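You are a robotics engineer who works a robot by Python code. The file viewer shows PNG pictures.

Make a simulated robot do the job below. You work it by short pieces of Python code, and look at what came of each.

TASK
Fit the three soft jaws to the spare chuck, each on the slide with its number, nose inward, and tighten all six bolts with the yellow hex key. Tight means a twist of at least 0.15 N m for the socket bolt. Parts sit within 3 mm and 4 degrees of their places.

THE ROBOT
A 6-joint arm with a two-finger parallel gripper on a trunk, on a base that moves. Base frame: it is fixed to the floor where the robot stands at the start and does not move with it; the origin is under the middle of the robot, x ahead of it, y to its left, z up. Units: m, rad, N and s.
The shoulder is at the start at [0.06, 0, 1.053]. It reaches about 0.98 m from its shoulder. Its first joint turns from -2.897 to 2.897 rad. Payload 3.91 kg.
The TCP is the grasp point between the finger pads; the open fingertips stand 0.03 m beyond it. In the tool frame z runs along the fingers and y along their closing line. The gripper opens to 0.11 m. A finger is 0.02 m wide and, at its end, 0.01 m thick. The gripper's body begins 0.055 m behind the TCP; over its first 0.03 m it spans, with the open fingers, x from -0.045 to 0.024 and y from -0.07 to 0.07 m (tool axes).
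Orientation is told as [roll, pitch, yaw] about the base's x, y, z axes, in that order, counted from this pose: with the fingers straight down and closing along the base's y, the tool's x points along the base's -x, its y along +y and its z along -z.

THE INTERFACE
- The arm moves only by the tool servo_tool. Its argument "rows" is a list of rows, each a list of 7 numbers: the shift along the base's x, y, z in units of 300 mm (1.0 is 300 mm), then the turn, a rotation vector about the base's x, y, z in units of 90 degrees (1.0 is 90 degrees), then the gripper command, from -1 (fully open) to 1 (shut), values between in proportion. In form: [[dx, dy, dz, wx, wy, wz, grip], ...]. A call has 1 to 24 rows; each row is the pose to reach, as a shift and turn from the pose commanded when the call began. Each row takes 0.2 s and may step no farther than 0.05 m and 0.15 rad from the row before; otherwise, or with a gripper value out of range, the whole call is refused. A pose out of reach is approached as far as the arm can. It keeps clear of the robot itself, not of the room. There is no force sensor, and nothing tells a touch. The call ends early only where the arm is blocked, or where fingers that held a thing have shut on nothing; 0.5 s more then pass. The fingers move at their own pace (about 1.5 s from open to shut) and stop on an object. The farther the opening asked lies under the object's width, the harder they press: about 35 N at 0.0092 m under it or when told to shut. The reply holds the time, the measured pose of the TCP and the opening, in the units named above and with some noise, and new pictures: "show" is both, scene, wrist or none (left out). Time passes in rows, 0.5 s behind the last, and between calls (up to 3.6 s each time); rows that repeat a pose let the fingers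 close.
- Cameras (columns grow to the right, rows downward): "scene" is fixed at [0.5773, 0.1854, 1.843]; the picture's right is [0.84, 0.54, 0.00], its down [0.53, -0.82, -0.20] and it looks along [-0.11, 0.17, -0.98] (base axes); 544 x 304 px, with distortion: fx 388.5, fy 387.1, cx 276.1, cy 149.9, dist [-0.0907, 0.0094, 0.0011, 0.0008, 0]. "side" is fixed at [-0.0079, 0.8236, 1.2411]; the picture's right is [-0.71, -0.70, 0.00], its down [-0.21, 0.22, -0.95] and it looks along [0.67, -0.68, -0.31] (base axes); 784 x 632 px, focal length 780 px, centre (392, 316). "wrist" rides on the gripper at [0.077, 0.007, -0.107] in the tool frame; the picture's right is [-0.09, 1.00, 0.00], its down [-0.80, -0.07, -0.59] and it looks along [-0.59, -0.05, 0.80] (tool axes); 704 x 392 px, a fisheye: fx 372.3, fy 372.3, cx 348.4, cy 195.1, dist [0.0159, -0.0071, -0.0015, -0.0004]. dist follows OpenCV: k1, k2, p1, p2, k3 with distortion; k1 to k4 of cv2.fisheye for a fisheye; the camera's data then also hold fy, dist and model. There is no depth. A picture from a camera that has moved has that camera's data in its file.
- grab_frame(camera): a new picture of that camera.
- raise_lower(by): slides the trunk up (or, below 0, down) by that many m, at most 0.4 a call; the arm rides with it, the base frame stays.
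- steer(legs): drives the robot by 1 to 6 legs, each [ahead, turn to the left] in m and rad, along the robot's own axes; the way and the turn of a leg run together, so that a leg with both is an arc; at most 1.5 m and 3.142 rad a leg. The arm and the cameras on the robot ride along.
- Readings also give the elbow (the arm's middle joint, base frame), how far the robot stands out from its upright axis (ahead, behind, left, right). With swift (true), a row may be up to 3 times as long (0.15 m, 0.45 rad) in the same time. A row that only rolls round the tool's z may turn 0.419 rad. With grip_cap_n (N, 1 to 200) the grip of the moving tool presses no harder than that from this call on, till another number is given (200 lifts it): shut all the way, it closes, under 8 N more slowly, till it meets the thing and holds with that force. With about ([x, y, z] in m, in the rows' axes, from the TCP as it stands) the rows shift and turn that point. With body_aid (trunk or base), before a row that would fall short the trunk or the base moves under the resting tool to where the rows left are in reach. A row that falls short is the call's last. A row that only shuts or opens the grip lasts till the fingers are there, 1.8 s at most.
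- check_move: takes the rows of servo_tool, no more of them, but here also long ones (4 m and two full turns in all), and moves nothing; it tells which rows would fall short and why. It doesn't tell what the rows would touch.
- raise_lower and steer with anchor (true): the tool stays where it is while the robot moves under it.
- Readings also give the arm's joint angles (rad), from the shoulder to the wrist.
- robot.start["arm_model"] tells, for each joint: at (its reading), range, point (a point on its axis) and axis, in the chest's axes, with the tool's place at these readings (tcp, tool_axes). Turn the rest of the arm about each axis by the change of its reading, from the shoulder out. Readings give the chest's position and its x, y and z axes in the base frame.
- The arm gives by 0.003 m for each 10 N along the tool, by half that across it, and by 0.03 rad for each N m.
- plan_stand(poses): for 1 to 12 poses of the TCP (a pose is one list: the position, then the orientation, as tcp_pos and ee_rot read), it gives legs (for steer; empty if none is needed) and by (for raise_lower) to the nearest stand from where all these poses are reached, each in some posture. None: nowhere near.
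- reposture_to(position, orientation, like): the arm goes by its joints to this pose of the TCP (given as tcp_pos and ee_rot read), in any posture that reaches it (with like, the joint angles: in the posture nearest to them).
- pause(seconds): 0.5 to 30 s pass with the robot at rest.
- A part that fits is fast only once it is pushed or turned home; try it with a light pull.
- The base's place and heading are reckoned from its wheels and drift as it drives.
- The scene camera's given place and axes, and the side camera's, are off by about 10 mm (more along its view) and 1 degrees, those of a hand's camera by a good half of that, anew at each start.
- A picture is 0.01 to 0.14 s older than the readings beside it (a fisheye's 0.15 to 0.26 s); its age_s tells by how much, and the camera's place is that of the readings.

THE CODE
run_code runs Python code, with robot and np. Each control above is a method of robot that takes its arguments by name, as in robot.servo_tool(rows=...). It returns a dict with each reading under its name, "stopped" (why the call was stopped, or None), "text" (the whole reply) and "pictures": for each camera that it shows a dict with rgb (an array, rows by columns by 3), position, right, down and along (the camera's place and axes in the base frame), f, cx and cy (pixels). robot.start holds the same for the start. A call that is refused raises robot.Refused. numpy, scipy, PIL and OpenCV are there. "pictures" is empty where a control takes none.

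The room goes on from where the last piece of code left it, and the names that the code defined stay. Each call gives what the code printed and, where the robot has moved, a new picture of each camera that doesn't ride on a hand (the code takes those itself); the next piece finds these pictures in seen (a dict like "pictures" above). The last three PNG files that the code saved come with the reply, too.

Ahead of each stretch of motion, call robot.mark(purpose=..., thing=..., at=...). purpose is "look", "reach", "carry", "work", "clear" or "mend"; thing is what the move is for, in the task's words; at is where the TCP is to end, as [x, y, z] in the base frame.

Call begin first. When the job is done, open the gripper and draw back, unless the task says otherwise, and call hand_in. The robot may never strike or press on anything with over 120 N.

Request:
begin()

```text
The code runs in /workdir/runs/start0.
t: 0.0
tcp_pos: [0.4822, -0.1202, 1.0814]
ee_rot: [0.001, 0.0, -0.001]
grip_width: 0.1098
joint angles: [0.276, 0.161, 0.0, 1.944, 0.0, 1.035, -0.276]
elbow: [0.1571, -0.0305, 1.442]
trunk travel left (down, up): [-0.478, 0.132]
robot x, y, heading: [-0.0009, 0.0007, -0.002]
stands out: [0.534, 0.26, 0.28, 0.263]
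chest position: [-0.0004, -0.0004, 1.0529]
chest axes: [[1.0, 0.0, -0.0001], [0.0, 1.0, 0.0], [0.0001, 0.0, 1.0]]
at 0 s; pictures: scene, side
```

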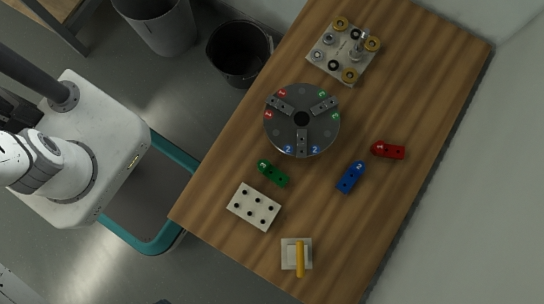

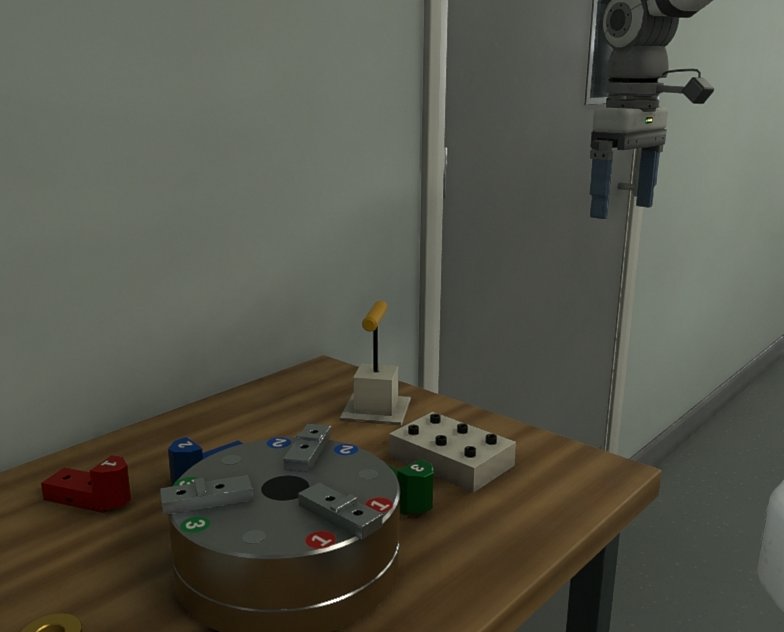

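```python
import cv2, os
from PIL import Image
s=robot.start
for k,v in s.items():
    if k!='pictures': print(k, v)
for k,p in s['pictures'].items():
    print(k,{a:b for a,b in p.items() if a!='rgb'})
def crop(rgb,x0,y0,x1,y1,sc,name):
    im=cv2.resize(rgb[y0:y1,x0:x1],None,fx=sc,fy=sc,interpolation=cv2.INTER_CUBIC)
    Image.fromarray(im).save(name)
w=robot.grab_frame(camera='wrist')
print(w['text'])
print({a:b for a,b in w['pictures']['wrist'].items() if a!='rgb'})
crop(s['pictures']['scene']['rgb'],200,0,440,300,4,'a.png')
crop(s['pictures']['side']['rgb'],0,280,560,632,2.5,'b.png')
crop(w['pictures']['wrist']['rgb'],0,0,704,392,2,'c.png')
```

```text
stopped None
text t: 0.0
tcp_pos: [0.4822, -0.1202, 1.0814]
ee_rot: [0.001, 0.0, -0.001]
grip_width: 0.1098
joint angles: [0.276, 0.161, 0.0, 1.944, 0.0, 1.035, -0.276]
elbow: [0.1571, -0.0305, 1.442]
trunk travel left (down, up): [-0.478, 0.132]
robot x, y, heading: [-0.0009, 0.0007, -0.002]
stands out: [0.534, 0.26, 0.28, 0.263]
chest position: [-0.0004, -0.0004, 1.0529]
chest axes: [[1.0, 0.0, -0.0001], [0.0, 1.0, 0.0], [0.0001, 0.0, 1.0]]
t 0.0
tcp_pos [0.4822, -0.1202, 1.0814]
ee_rot [0.001, 0.0, -0.001]
grip_width 0.1098
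joint angles [0.276, 0.161, 0.0, 1.944, 0.0, 1.035, -0.276]
elbow [0.1571, -0.0305, 1.442]
trunk travel left (down, up) [-0.478, 0.132]
robot x, y, heading [-0.0009, 0.0007, -0.002]
stands out [0.534, 0.26, 0.28, 0.263]
chest position [-0.0004, -0.0004, 1.0529]
chest axes [[1.0, 0.0, -0.0001], [0.0, 1.0, 0.0], [0.0001, 0.0, 1.0]]
arm_model {'at': [0.27663, 0.16109, 0.0, 1.94517, -0.00017, 1.03533, -0.27646], 'range': [[-2.86234, 2.86234], [-1.46608, 2.05949], [0.0, 0.0], [0.03491, 2.56563], [-2.86234, 2.86234], [-2.00713, 2.00713], [-3.00197, 3.00197]], 'point': [[0.0599, 0.0, -0.1598], [0.0599, 0.0, 0.0002], [0.0784, -0.0053, 0.1186], [0.1575, -0.0277, 0.3889], [0.274, -0.0608, 0.361], [0.4822, -0.1199, 0.2327], [0.4822, -0.1199, 0.1627]], 'axis': [[0.0001, 0.0, -1.0], [0.273, 0.962, 0.0], [0.0, 0.0, 0.0], [0.273, 0.962, 0.0], [0.8274, -0.2348, -0.5101], [0.2729, 0.962, -0.0001], [0.0001, -0.0002, -1.0]], 'slides': [False, False, False, False, False, False, False], 'tcp': [0.4822, -0.1199, 0.0277], 'tool_axes': [[-1.0, 0.0001, -0.0001], [0.0001, 1.0, -0.0002], [0.0001, -0.0002, -1.0]]}
scene {'position': array([0.5773, 0.1854, 1.843 ]), 'right': array([0.8397, 0.543 , 0.    ]), 'down': array([ 0.5321, -0.8229, -0.1995]), 'along': array([-0.1083,  0.1675, -0.9799]), 'f': 388.5, 'cx': 276.1, 'cy': 149.9, 'fy': 387.1, 'dist': array([-0.0907,  0.0094,  0.0011,  0.0008,  0.    ]), 'model': 'radial', 'age_s': 0.1}
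wrist {'position': array([ 0.4073, -0.1142,  1.1872]), 'right': array([0.0879, 0.9961, 0.0016]), 'down': array([ 0.8007, -0.0716,  0.5948]), 'along': array([ 0.5926, -0.051 , -0.8038]), 'f': 372.3, 'cx': 348.4, 'cy': 195.1, 'fy': 372.3, 'dist': array([ 0.0159, -0.0071, -0.0015, -0.0004]), 'model': 'fisheye', 'age_s': 0.168}
side {'position': array([-0.0079,  0.8236,  1.2411]), 'right': array([-0.7133, -0.7009,  0.    ]), 'down': array([-0.2139,  0.2177, -0.9523]), 'along': array([ 0.6675, -0.6792, -0.3052]), 'f': 780.5, 'cx': 392.0, 'cy': 316.0, 'age_s': 0.106}
taken
{'position': array([ 0.4073, -0.1142,  1.1872]), 'right': array([0.0879, 0.9961, 0.0016]), 'down': array([ 0.8007, -0.0716,  0.5948]), 'along': array([ 0.5926, -0.051 , -0.8038]), 'f': 372.3, 'cx': 348.4, 'cy': 195.1, 'fy': 372.3, 'dist': array([ 0.0159, -0.0071, -0.0015, -0.0004]), 'model': 'fisheye', 'age_s': 0.168}
at 0 s; pictures: a.png, b.png, c.png
```

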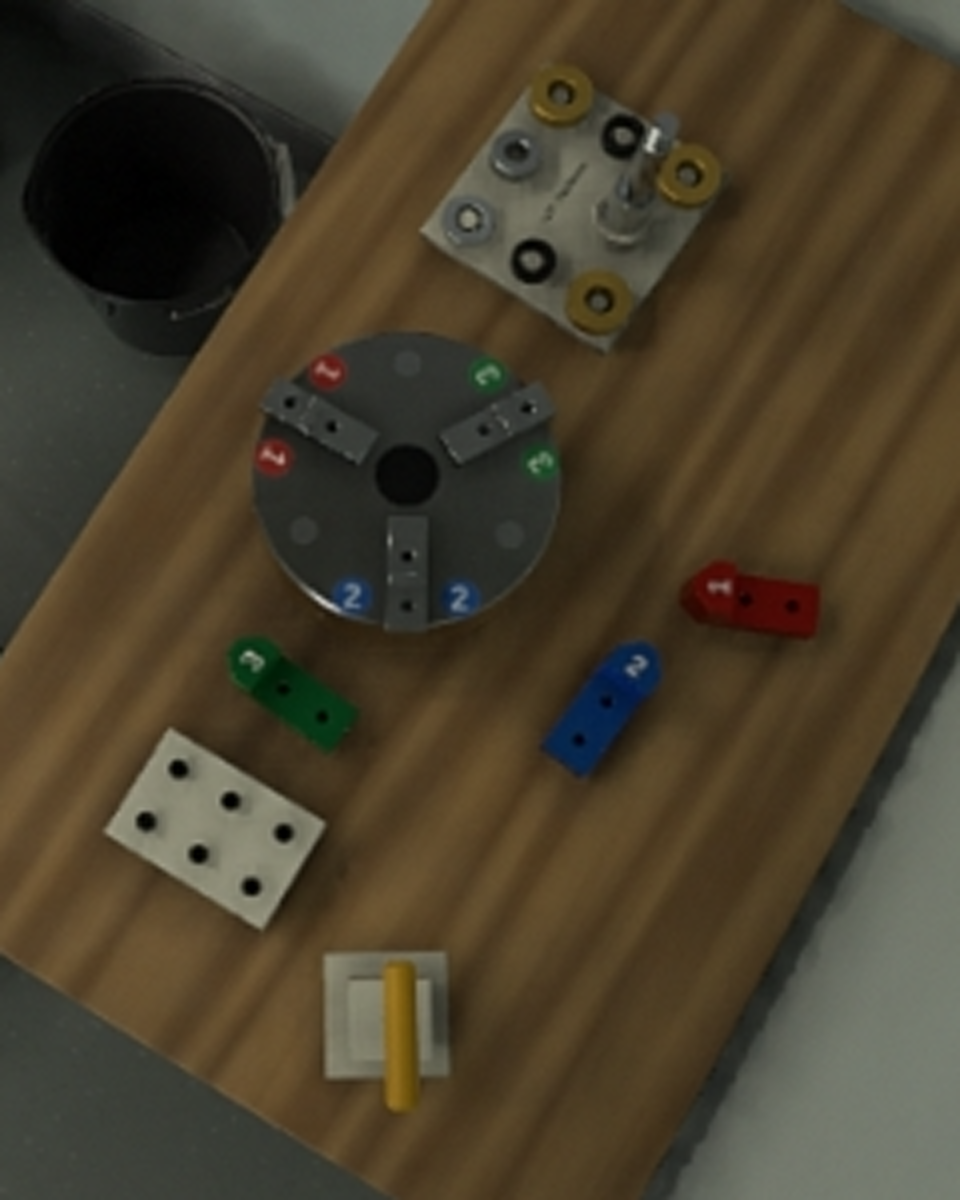

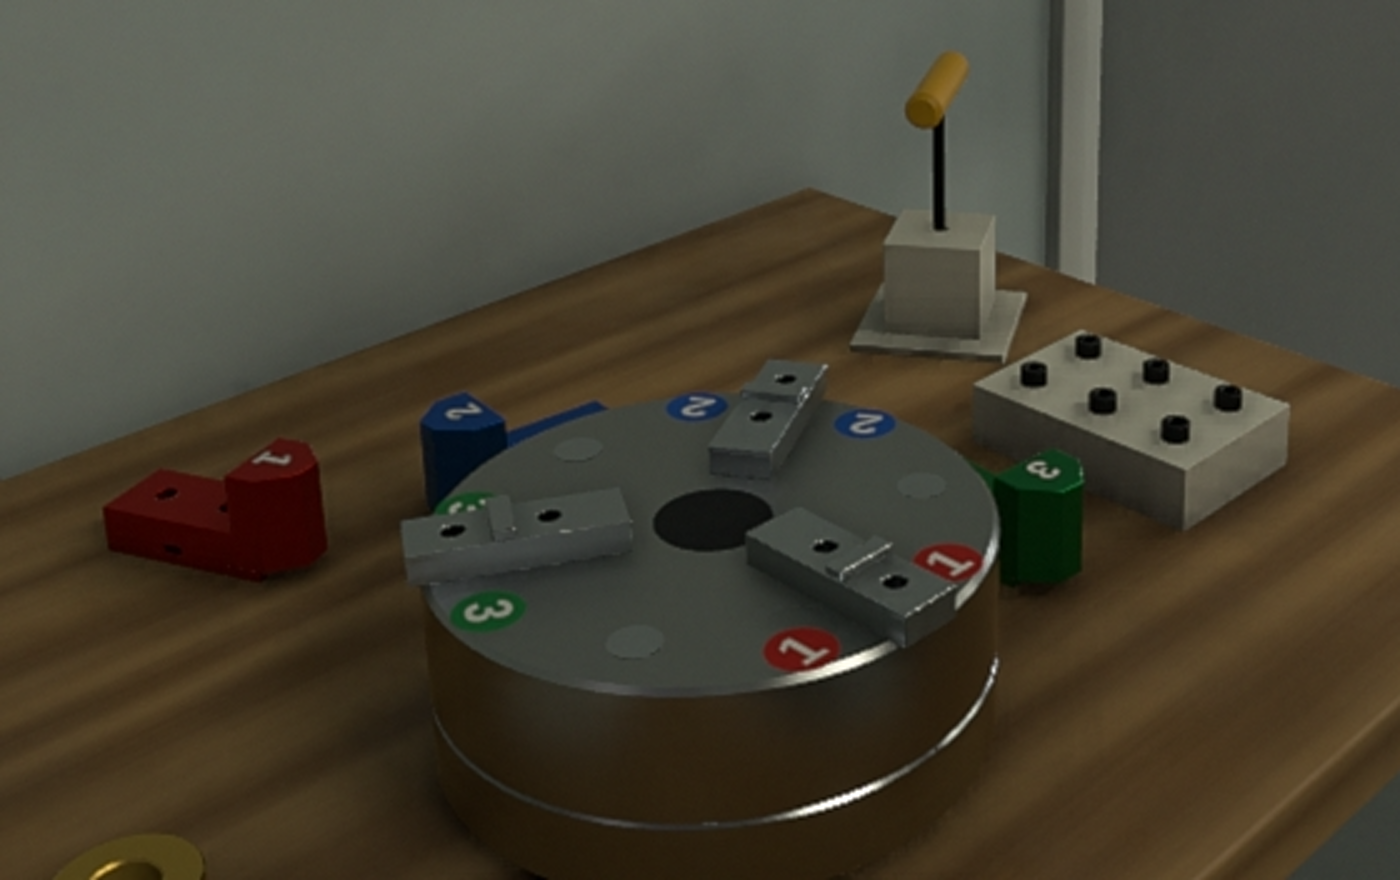

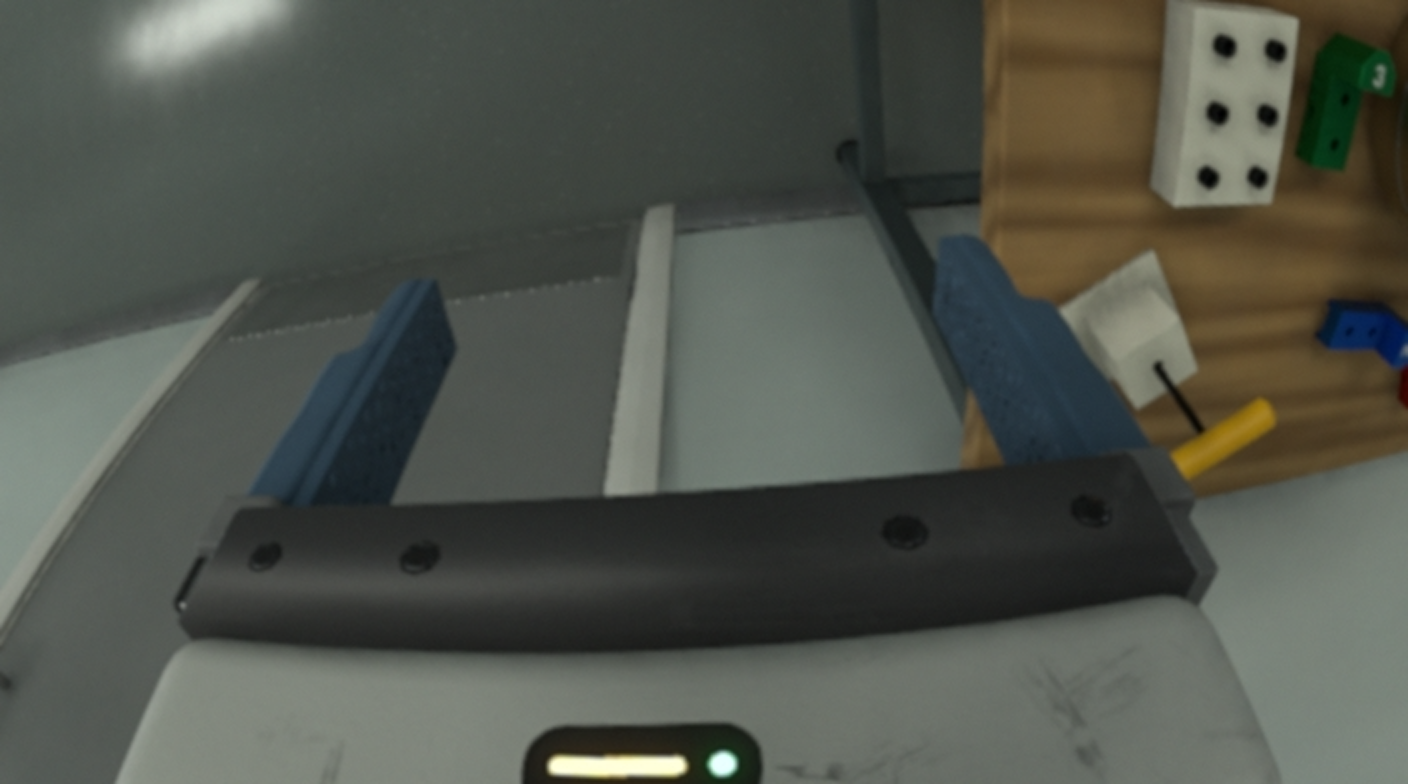

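```python
from scipy.spatial.transform import Rotation as Rot
from scipy.optimize import least_squares
np.set_printoptions(precision=4,suppress=True,linewidth=150)
def grab(cam,n=6):
    acc=None
    ps=[]
    for i in range(n):
        r=robot.grab_frame(camera=cam); p=r['pictures'][cam]
        ps.append(p)
        acc=p['rgb'].astype(np.float32) if acc is None else acc+p['rgb']
    q=dict(ps[-1]); q['f32']=acc/n; q['rgb']=np.clip(acc/n+.5,0,255).astype(np.uint8)
    for k in ['position','right','down','along']: q[k]=np.mean([p[k] for p in ps],0)
    q['r']={k:v for k,v in r.items() if k!='pictures'}
    q['all']=[{k:p[k] for k in ['position','right','down','along']} for p in ps]
    return q
def camR(c):
    M=np.array([c['right'],c['down'],c['along']]).T
    U,_,Vt=np.linalg.svd(M); return U@Vt
def proj_local(c,P):
    P=np.atleast_2d(P)
    x=P[:,0]/P[:,2]; y=P[:,1]/P[:,2]
    m=c.get('model'); fy=c.get('fy',c['f'])
    if m=='radial':
        k1,k2,p1,p2,k3=c['dist']; r2=x*x+y*y; d=1+k1*r2+k2*r2**2+k3*r2**3
        x,y=x*d+2*p1*x*y+p2*(r2+2*x*x), y*d+p1*(r2+2*y*y)+2*p2*x*y
    elif m=='fisheye':
        k=c['dist']; r=np.hypot(P[:,0],P[:,1])+1e-12; th=np.arctan2(r,P[:,2])
        td=th*(1+k[0]*th**2+k[1]*th**4+k[2]*th**6+k[3]*th**8)
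        x,y=P[:,0]/r*td,P[:,1]/r*td
    return np.stack([c['f']*x+c['cx'],fy*y+c['cy']],1)
def proj(c,P):
    return proj_local(c,(np.atleast_2d(P)-c['position'])@camR(c))
def ray_local(c,uv):
    uv=np.atleast_2d(np.array(uv,float)); fy=c.get('fy',c['f']); m=c.get('model')
    x=(uv[:,0]-c['cx'])/c['f']; y=(uv[:,1]-c['cy'])/fy
    if m=='radial':
        K=np.array([[c['f'],0,c['cx']],[0,fy,c['cy']],[0,0,1]])
        u=cv2.undistortPoints(uv.reshape(-1,1,2),K,np.array(c['dist'])).reshape(-1,2); d=np.c_[u,np.ones(len(u))]
    elif m=='fisheye':
        k=c['dist']; td=np.hypot(x,y)+1e-12; th=td.copy()
        for i in range(10): th=td/(1+k[0]*th**2+k[1]*th**4+k[2]*th**6+k[3]*th**8)
        d=np.stack([x/td*np.sin(th),y/td*np.sin(th),np.cos(th)],1)
    else: d=np.stack([x,y,np.ones_like(x)],1)
    return d/np.linalg.norm(d,axis=1,keepdims=True)
def ray(c,uv): return ray_local(c,uv)@camR(c).T
def onz(c,uv,z):
    d=ray(c,uv); t=(z-c['position'][2])/d[:,2]; return c['position']+d*t[:,None]
def tri(obs):
    A=np.zeros((3,3)); b=np.zeros(3)
    for c,uv in obs:
        d=ray(c,uv)[0]; M=np.eye(3)-np.outer(d,d); A+=M; b+=M@c['position']
    P=np.linalg.solve(A,b)
    return P,[ (proj(c,P)[0]-np.array(uv)).round(1) for c,uv in obs]
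def zoom(c,x0,y0,x1,y1,sc,name,gam=0.7,step=10,marks=None,gain=1.0):
    a=c['f32'] if 'f32' in c else c['rgb'].astype(np.float32)
    im=cv2.resize(a[y0:y1,x0:x1],None,fx=sc,fy=sc,interpolation=cv2.INTER_CUBIC)
    im=(np.clip(im*gain/255,0,1)**gam*255).astype(np.uint8).copy()
    for x in range((x0//step+1)*step,x1,step):
        X=int((x-x0+.5)*sc-.5); cv2.line(im,(X,0),(X,6),(255,255,0),1); cv2.putText(im,str(x),(X-12,18),0,0.38,(255,255,0),1)
    for y in range((y0//step+1)*step,y1,step):
        Y=int((y-y0+.5)*sc-.5); cv2.line(im,(0,Y),(6,Y),(255,255,0),1); cv2.putText(im,str(y),(8,Y+4),0,0.38,(255,255,0),1)
    if marks is not None:
        for u,v in np.atleast_2d(marks):
            cv2.circle(im,(int(round((u-x0+.5)*sc-.5)),int(round((v-y0+.5)*sc-.5))),1,(255,0,255),-1)
    if name: Image.fromarray(im).save(name)
    return im
SC0=grab('scene',10); SD0=grab('side',10); W0=grab('wrist',10)
print(W0['r']); print(W0['all'][:3])
zoom(SC0,220,70,420,230,7,'a.png')
zoom(SD0,30,400,300,570,5,'b.png')
zoom(SD0,270,280,540,560,5,'c.png')
```

```text
{'stopped': None, 'text': 'taken', 'taken': ''}
[{'position': array([ 0.4073, -0.1142,  1.1872]), 'right': array([0.0879, 0.9961, 0.0016]), 'down': array([ 0.8007, -0.0716,  0.5948]), 'along': array([ 0.5926, -0.051 , -0.8038])}, {'position': array([ 0.4073, -0.1142,  1.1872]), 'right': array([0.0879, 0.9961, 0.0016]), 'down': array([ 0.8007, -0.0716,  0.5948]), 'along': array([ 0.5926, -0.051 , -0.8038])}, {'position': array([ 0.4073, -0.1142,  1.1872]), 'right': array([0.0879, 0.9961, 0.0016]), 'down': array([ 0.8007, -0.0716,  0.5948]), 'along': array([ 0.5926, -0.051 , -0.8038])}]
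at 0 s; pictures: a.png, b.png, c.png
```

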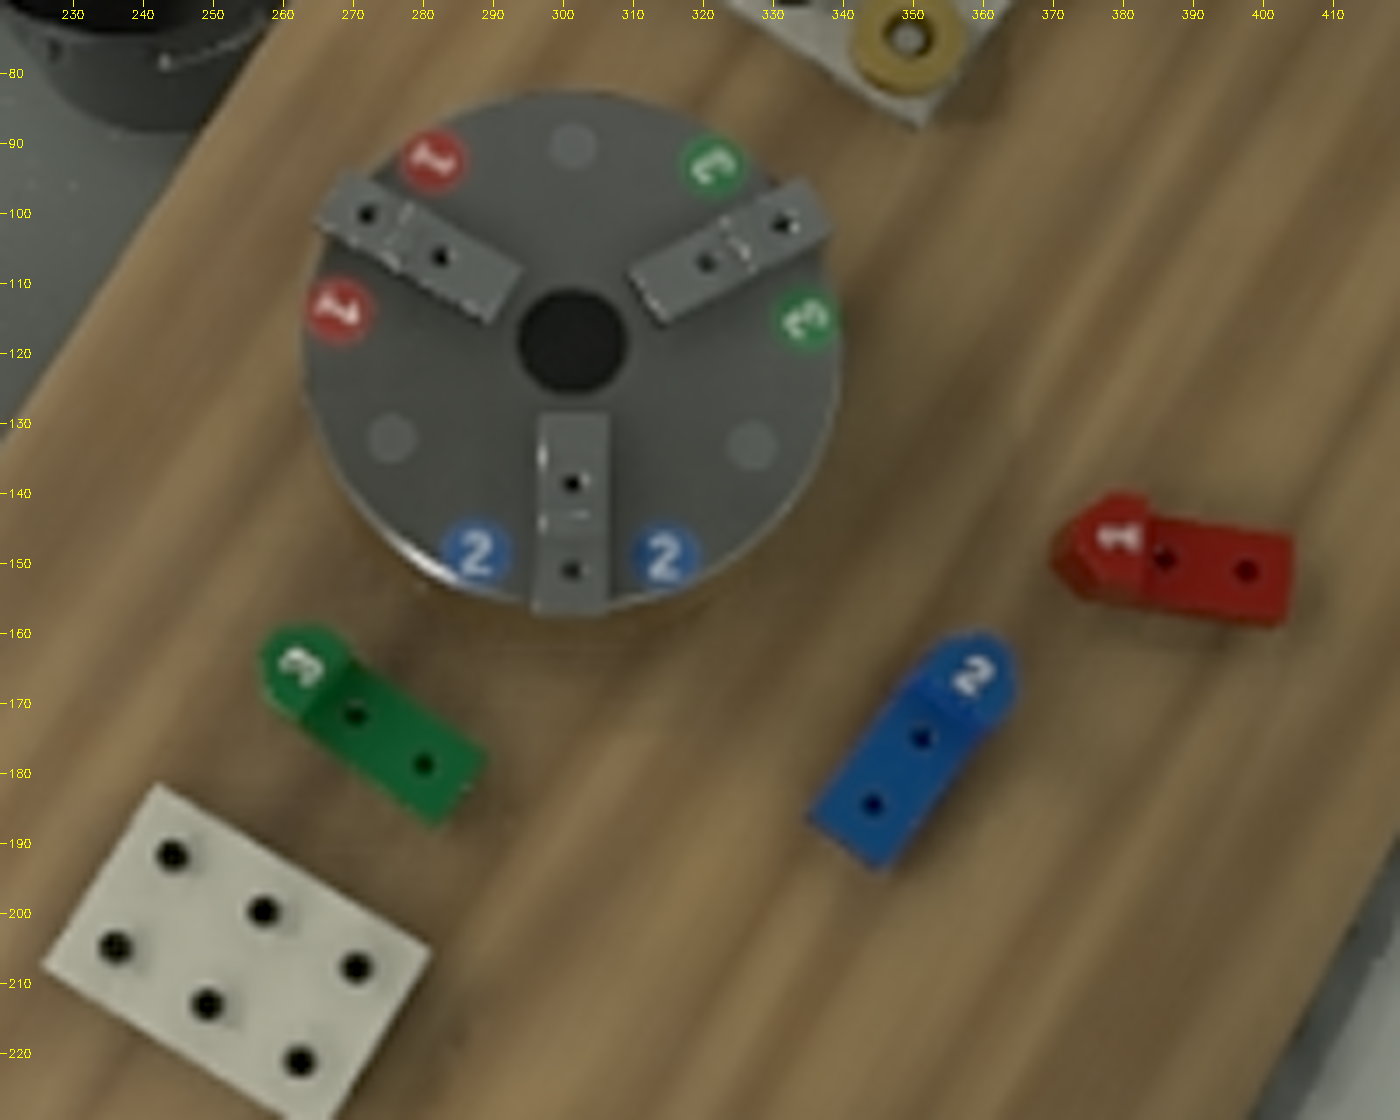

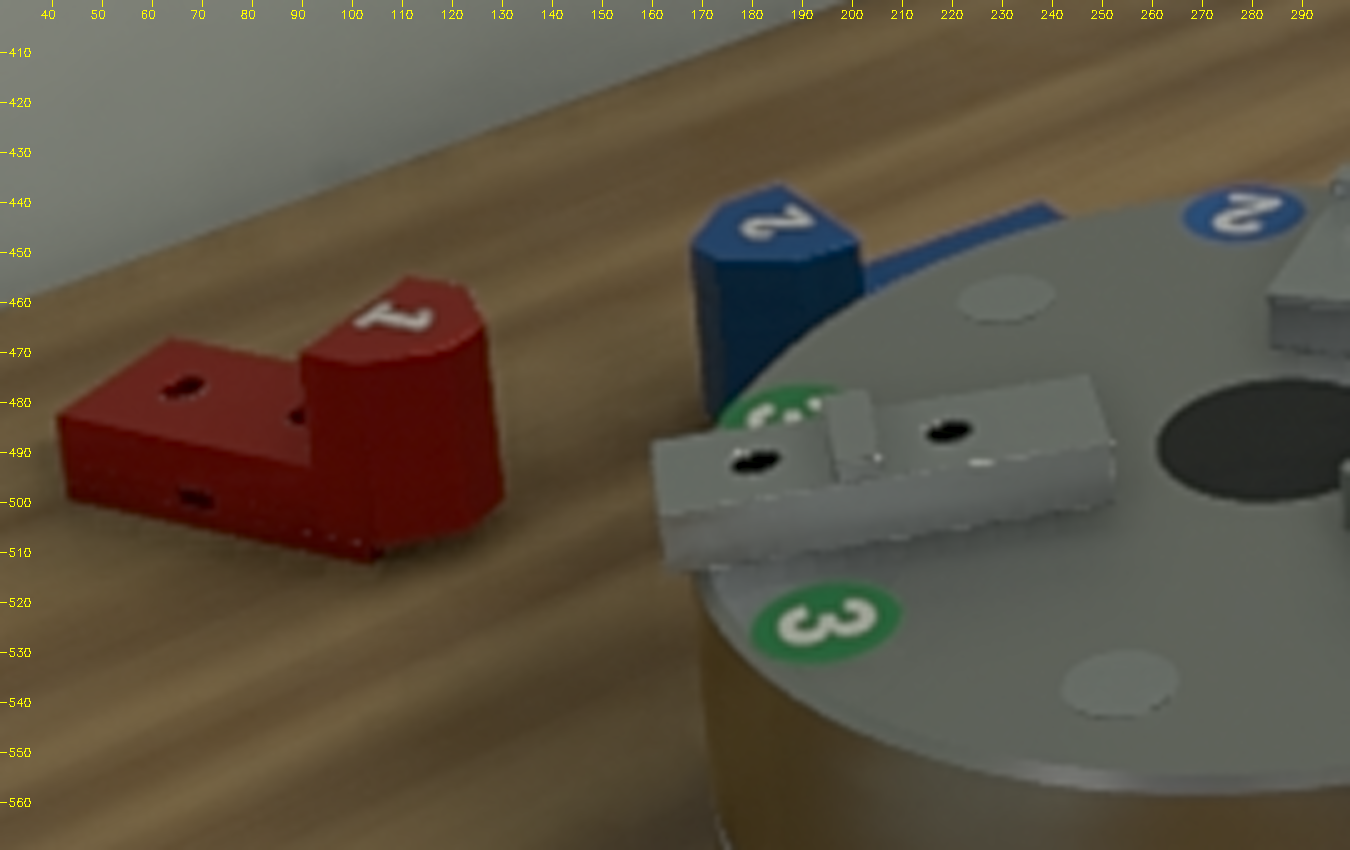

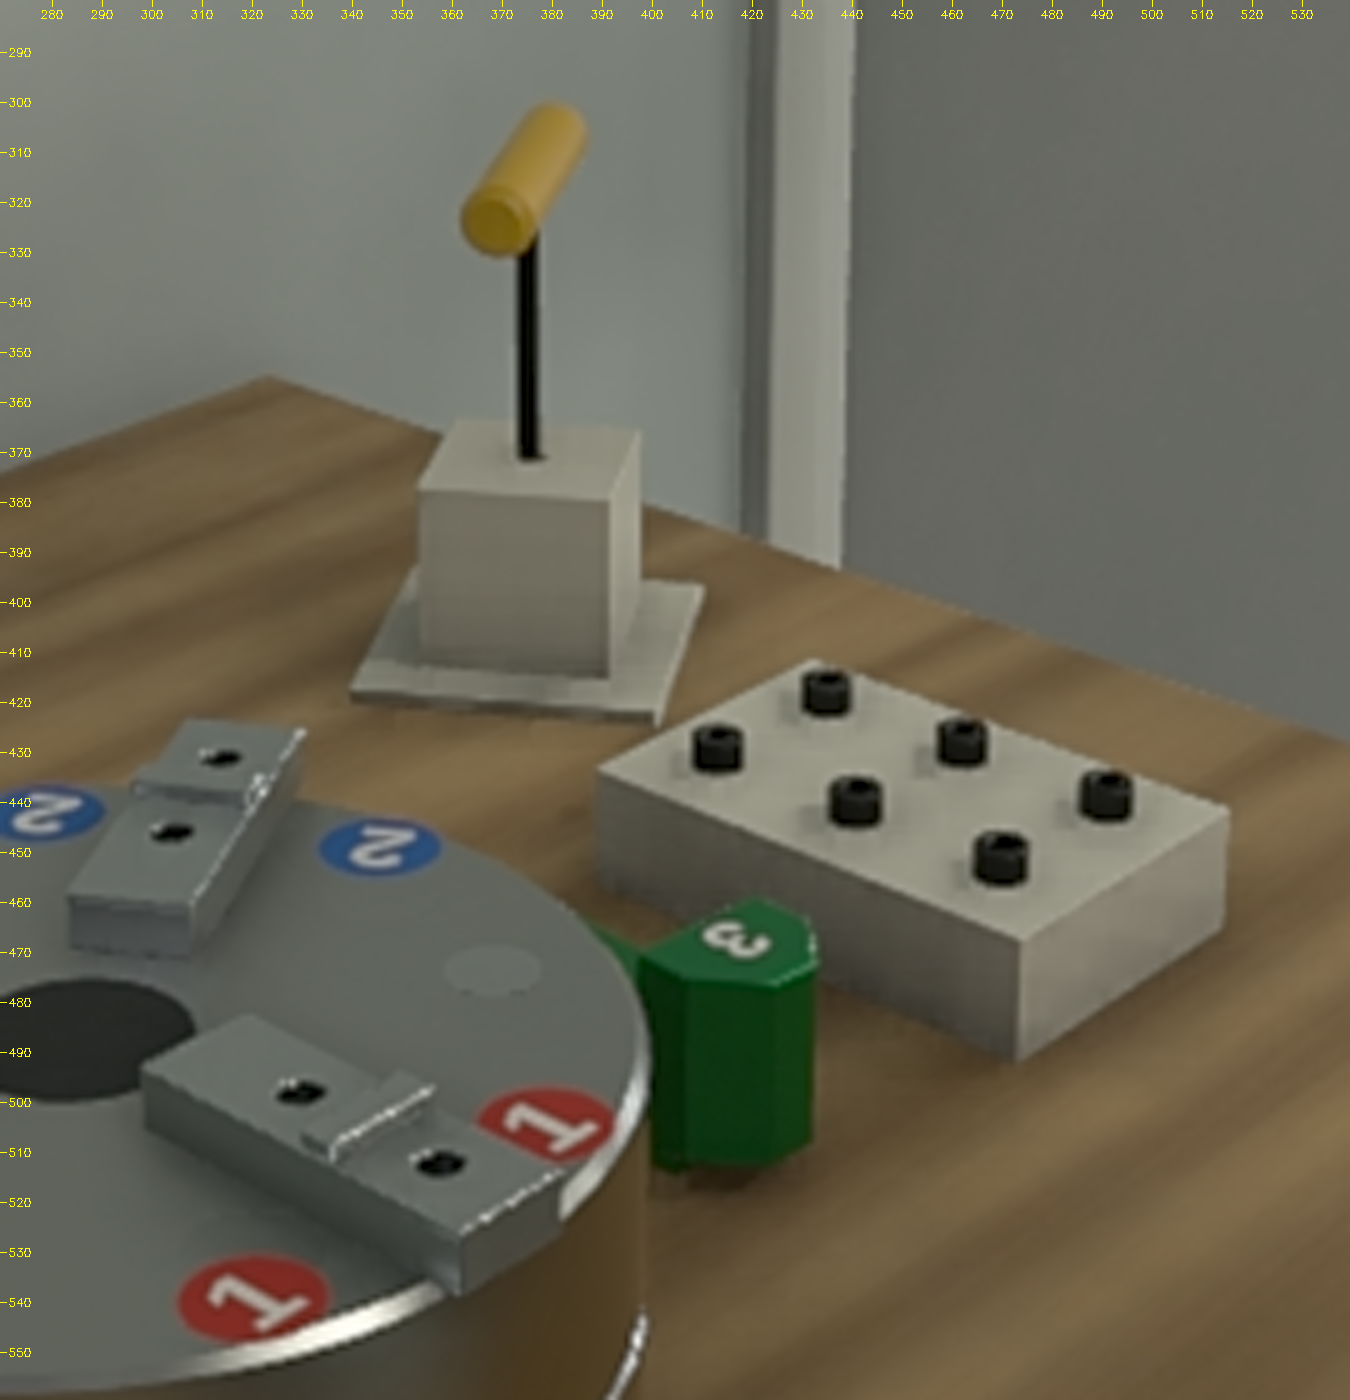

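```python
def blob(c,uv,r=4,fr=0.5,dark=True):
    g=c['f32'].max(2) if 'f32' in c else c['rgb'].max(2).astype(float)
    u,v=uv
    for it in range(4):
        x0=int(round(u)); y0=int(round(v)); R=int(np.ceil(r))+1
        ys,xs=np.mgrid[y0-R:y0+R+1,x0-R:x0+R+1]
        p=g[np.clip(ys,0,g.shape[0]-1),np.clip(xs,0,g.shape[1]-1)]; d=np.hypot(xs-u,ys-v)
        bg=np.median(p[(d>r-1)&(d<=r+0.5)]); lo=p[d<=r].min()
        w=np.clip((lo+(bg-lo)*0.8-p)/((bg-lo)*0.6),0,1)*(d<=r)
        u=(w*xs).sum()/w.sum(); v=(w*ys).sum()/w.sum()
    return np.array([u,v])
obs={}
def add(n,c,uv): obs.setdefault(n,{})[c]=np.array(uv,float)
CAM={'sc':SC0,'sd':SD0,'w0':W0}
for n,a,b in [('s1o',(272,100),(357.5,512)),('s1i',(282.5,106),(329.7,498)),('s2i',(301.3,138.5),(304,446)),('s2o',(301,151),(314,431)),('s3i',(320.5,107),(219.5,486)),('s3o',(331.3,101.5),(180.7,492)),('j1o',(397.7,151),(66,477))]:
    add(n,'sc',blob(SC0,a,3)); add(n,'sd',blob(SD0,b,6))
# block corners
for n,a,b in [('bc0',(242,181.3),(474,467.3)),('bc1',(281,205.3),(389,433)),('bc2',(225.3,207),(515.5,441.5))]:
    add(n,'sc',a); add(n,'sd',b)
for n,a,b,w in [('b0',(244.3,191.8),(469.8,451),(637.5,25)),('b1',(257.2,199.8),(440.7,439.7),(633.5,57)),('b2',(270.5,207.8),(413,429),(628.5,88)),
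  ('b3',(236,205),(490.8,438.6),(612,23)),('b4',(249.2,213),(462,428),(608.5,56.5)),('b5',(262.4,221),(435,418),(604,88))]:
    add(n,'sc',blob(SC0,a,4)); add(n,'sd',blob(SD0,b,7)); add(n,'w0',blob(W0,w,8))
add('cc','sc',blob(SC0,(301.3,118.3),10)); add('cc','sd',(285,487.3))
add('n1','sc',(379.7,146.3)); add('n1','sd',(108.5,463))
add('n2','sc',(358.6,166.2)); add('n2','sd',(185,444))
add('n3','sc',(262.4,164.7)); add('n3','sd',(416.7,467.6))
for n,o in obs.items():
    P,e=tri([(CAM[k],v) for k,v in o.items()]); print(n,P,e)
zoom(W0,480,0,704,260,5,'a.png')
zoom(SC0,210,170,340,300,8,'b.png')
zoom(SD0,560,60,740,240,6,'c.png')
```

```text
s1o [0.3948 0.4509 0.8999] [array([ 0.5, -0.1]), array([1.7, 0.1])]
s1i [0.4261 0.4522 0.9001] [array([ 0.8, -0.2]), array([2.5, 0.2])]
s2i [0.5123 0.4072 0.9002] [array([ 1.3, -0.4]), array([3.5, 0.3])]
s2o [0.5292 0.3805 0.9004] [array([ 1.4, -0.4]), array([3.6, 0.3])]
s3i [0.5089 0.5039 0.8991] [array([ 1. , -0.4]), array([3.3, 0.4])]
s3o [0.524  0.5319 0.8987] [array([ 1.1, -0.5]), array([3.6, 0.5])]
j1o [0.744  0.5387 0.8279] [array([ 1.9, -1. ]), array([5.6, 1.1])]
bc0 [0.44   0.2407 0.841 ] [array([ 1.2, -0.1]), array([ 3.1, -0.1])]
bc1 [0.5593 0.2447 0.8405] [array([ 1.8, -0.4]), array([4. , 0.1])]
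bc2 [0.4422 0.1628 0.8422] [array([ 1.7, -0.1]), array([ 3.9, -0.2])]
b0 [0.463  0.215  0.8348] [array([1. , 2.6]), array([5.5, 5.3]), array([6.5, 2.3])]
b1 [0.5028 0.2168 0.8348] [array([1.2, 2.5]), array([5.7, 5.3]), array([6.2, 2.5])]
b2 [0.5427 0.2188 0.8348] [array([1.3, 2.3]), array([6. , 5.3]), array([5.9, 2.7])]
b3 [0.4646 0.175  0.8352] [array([1. , 2.8]), array([5.6, 5. ]), array([7.1, 2.1])]
b4 [0.5045 0.1767 0.8354] [array([1.2, 2.6]), array([5.8, 4.9]), array([6.7, 2.4])]
b5 [0.5442 0.1785 0.8352] [array([1.4, 2.4]), array([6.2, 5. ]), array([6.3, 2.6])]
cc [0.4826 0.4547 0.8883] [array([ 1. , -0.3]), array([3.1, 0.3])]
n1 [0.6934 0.5146 0.8545] [array([ 1.9, -0.9]), array([5.4, 1. ])]
n2 [0.6735 0.4382 0.8554] [array([ 1.9, -0.8]), array([5. , 0.8])]
n3 [0.4625 0.3045 0.8569] [array([ 1.4, -0.2]), array([3.5, 0. ])]
at 0 s; pictures: a.png, b.png, c.png
```

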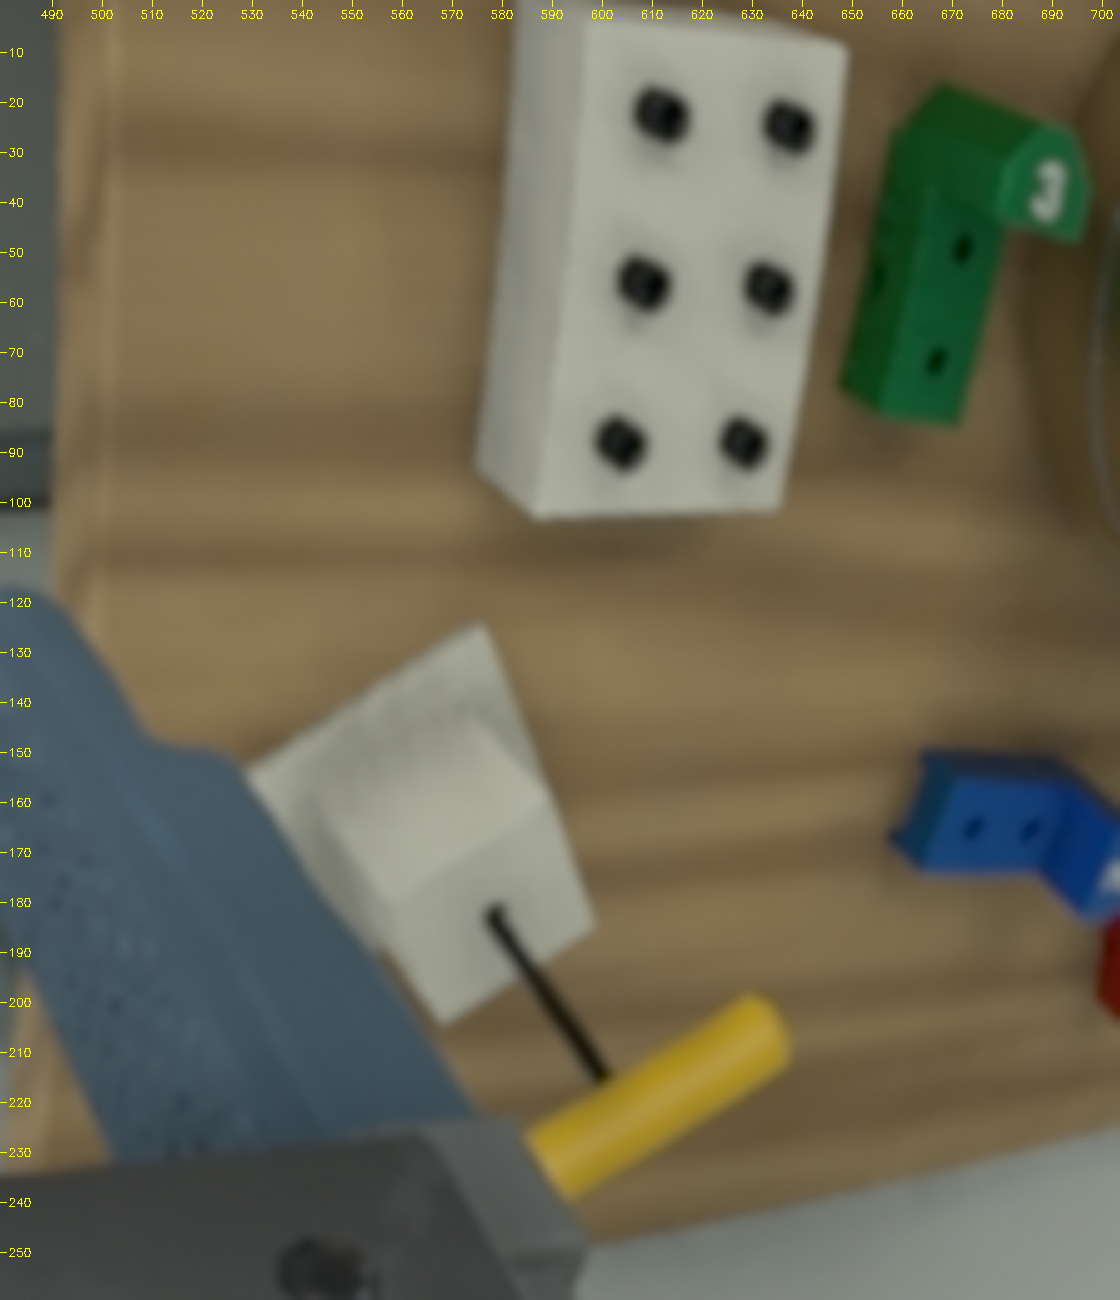

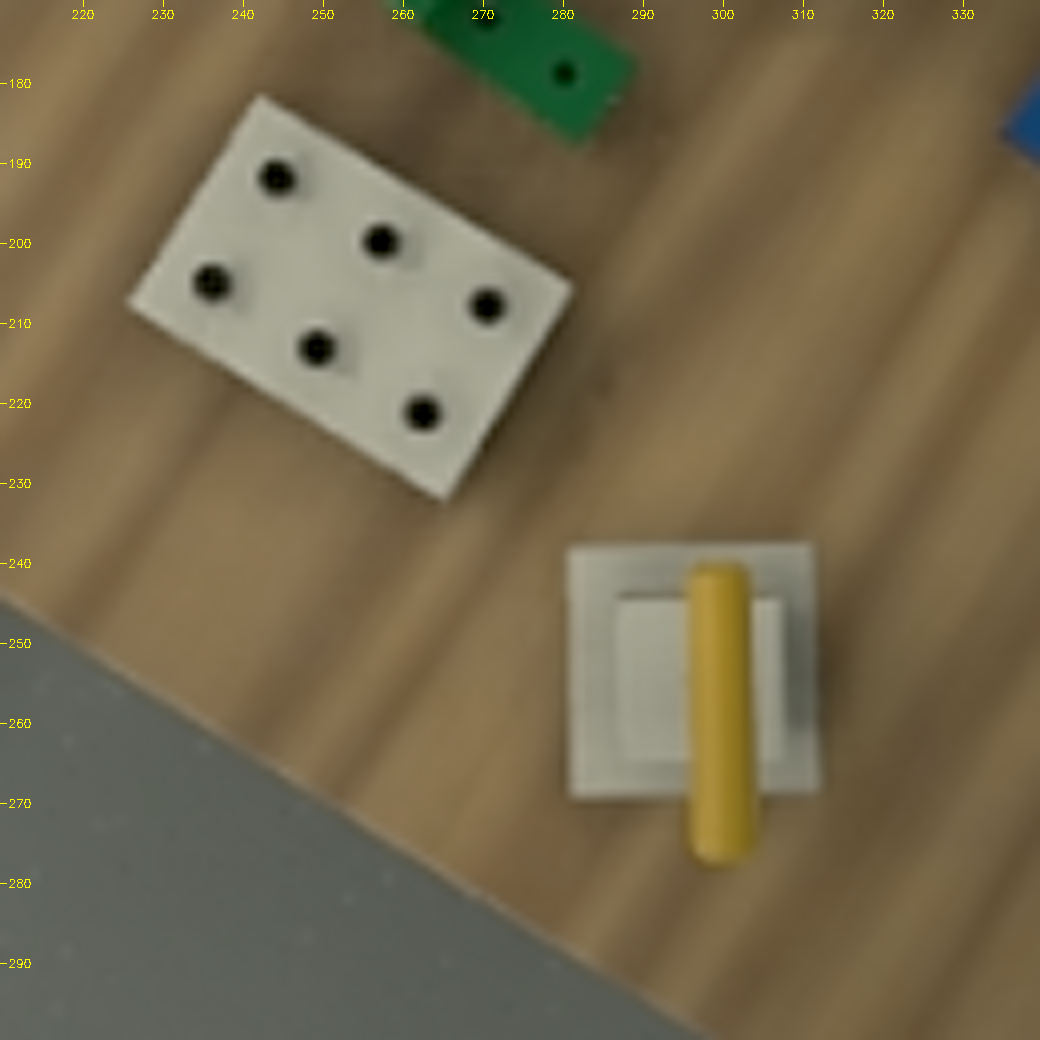

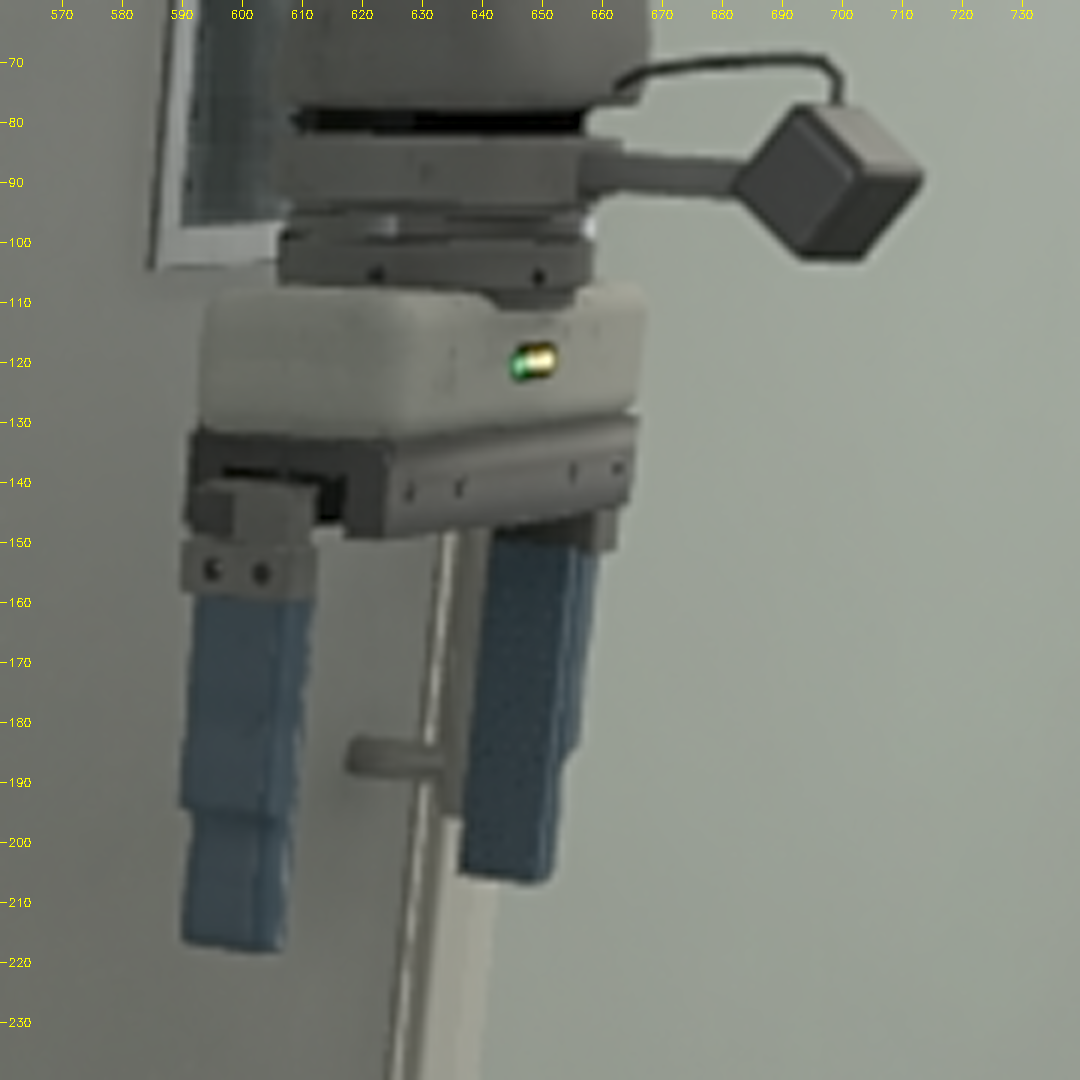

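```python
print('table',onz(SC0,[(167,216),(308,0),(494,45),(360,304),(305,304)],0.81))
for z in [0.1,0.2,0.3]: print('base',z,onz(SC0,[(198,163),(152,255),(100,221),(152,130),(183,230)],z))
for z in [0.7,0.85]: print('trunk',z,onz(SC0,[(150,130),(70,228),(68,70)],z))
print('bucket',onz(SC0,[(240,48),(240,77),(206,48)],0.25),onz(SC0,[(242,89)],0), onz(SC0,[(175,55)],0))
print('leg',onz(W0,[(424,76)],0))
def P6(x,y,z,yaw): return [x,y,z,0,0,np.radians(yaw)]
poses=[P6(0.725,0.53,0.845,25),P6(0.725,0.53,0.99,25),P6(0.42,0.45,0.94,182),P6(0.524,0.532,1.12,0),P6(0.67,0.13,1.10,120),P6(0.465,0.175,0.87,0),P6(0.395,0.45,1.12,0)]
print(robot.plan_stand(poses=poses))
zoom(SC0,0,0,320,304,4,'a.png',step=20,gam=0.55)
zoom(SD0,400,300,784,632,3,'b.png',step=20,gam=0.55)
```

```text
table [[0.3177 0.0546 0.81  ]
 [0.2934 0.8001 0.81  ]
 [0.8346 0.9849 0.81  ]
 [0.8613 0.1402 0.81  ]
 [0.7426 0.0649 0.81  ]]
base 0.1 [[ 0.1184  0.2383  0.1   ]
 [ 0.1826 -0.2116  0.1   ]
 [-0.1047 -0.2237  0.1   ]
 [-0.1546  0.2484  0.1   ]
 [ 0.2353 -0.046   0.1   ]]
base 0.2 [[ 0.1447  0.2353  0.2   ]
 [ 0.2053 -0.1889  0.2   ]
 [-0.0655 -0.2002  0.2   ]
 [-0.1126  0.2448  0.2   ]
 [ 0.255  -0.0327  0.2   ]]
base 0.3 [[ 0.171   0.2323  0.3   ]
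 [ 0.2279 -0.1661  0.3   ]
 [-0.0264 -0.1767  0.3   ]
 [-0.0706  0.2412  0.3   ]
 [ 0.2746 -0.0194  0.3   ]]
trunk 0.7 [[ 0.0921  0.2233  0.7   ]
 [ 0.0653 -0.1511  0.7   ]
 [-0.2605  0.2374  0.7   ]]
trunk 0.85 [[ 0.1558  0.2184  0.85  ]
 [ 0.1325 -0.1069  0.85  ]
 [-0.1505  0.2306  0.85  ]]
bucket [[ 0.0132  0.7611  0.25  ]
 [ 0.0913  0.6462  0.25  ]
 [-0.1154  0.6794  0.25  ]] [[0.0598 0.6704 0.    ]] [[-0.3378  0.6386  0.    ]]
leg [[0.8131 0.1048 0.    ]]
{'stopped': None, 'text': 'legs: [[0.0, 1.326], [0.3092, 0.0], [0.0, -1.065]]\nby: 0.0', 'legs': [[0.0, 1.326], [0.3092, 0.0], [0.0, -1.065]], 'by': 0.0, 'pictures': {}}
at 0 s; pictures: scene, side, a.png, b.png
```

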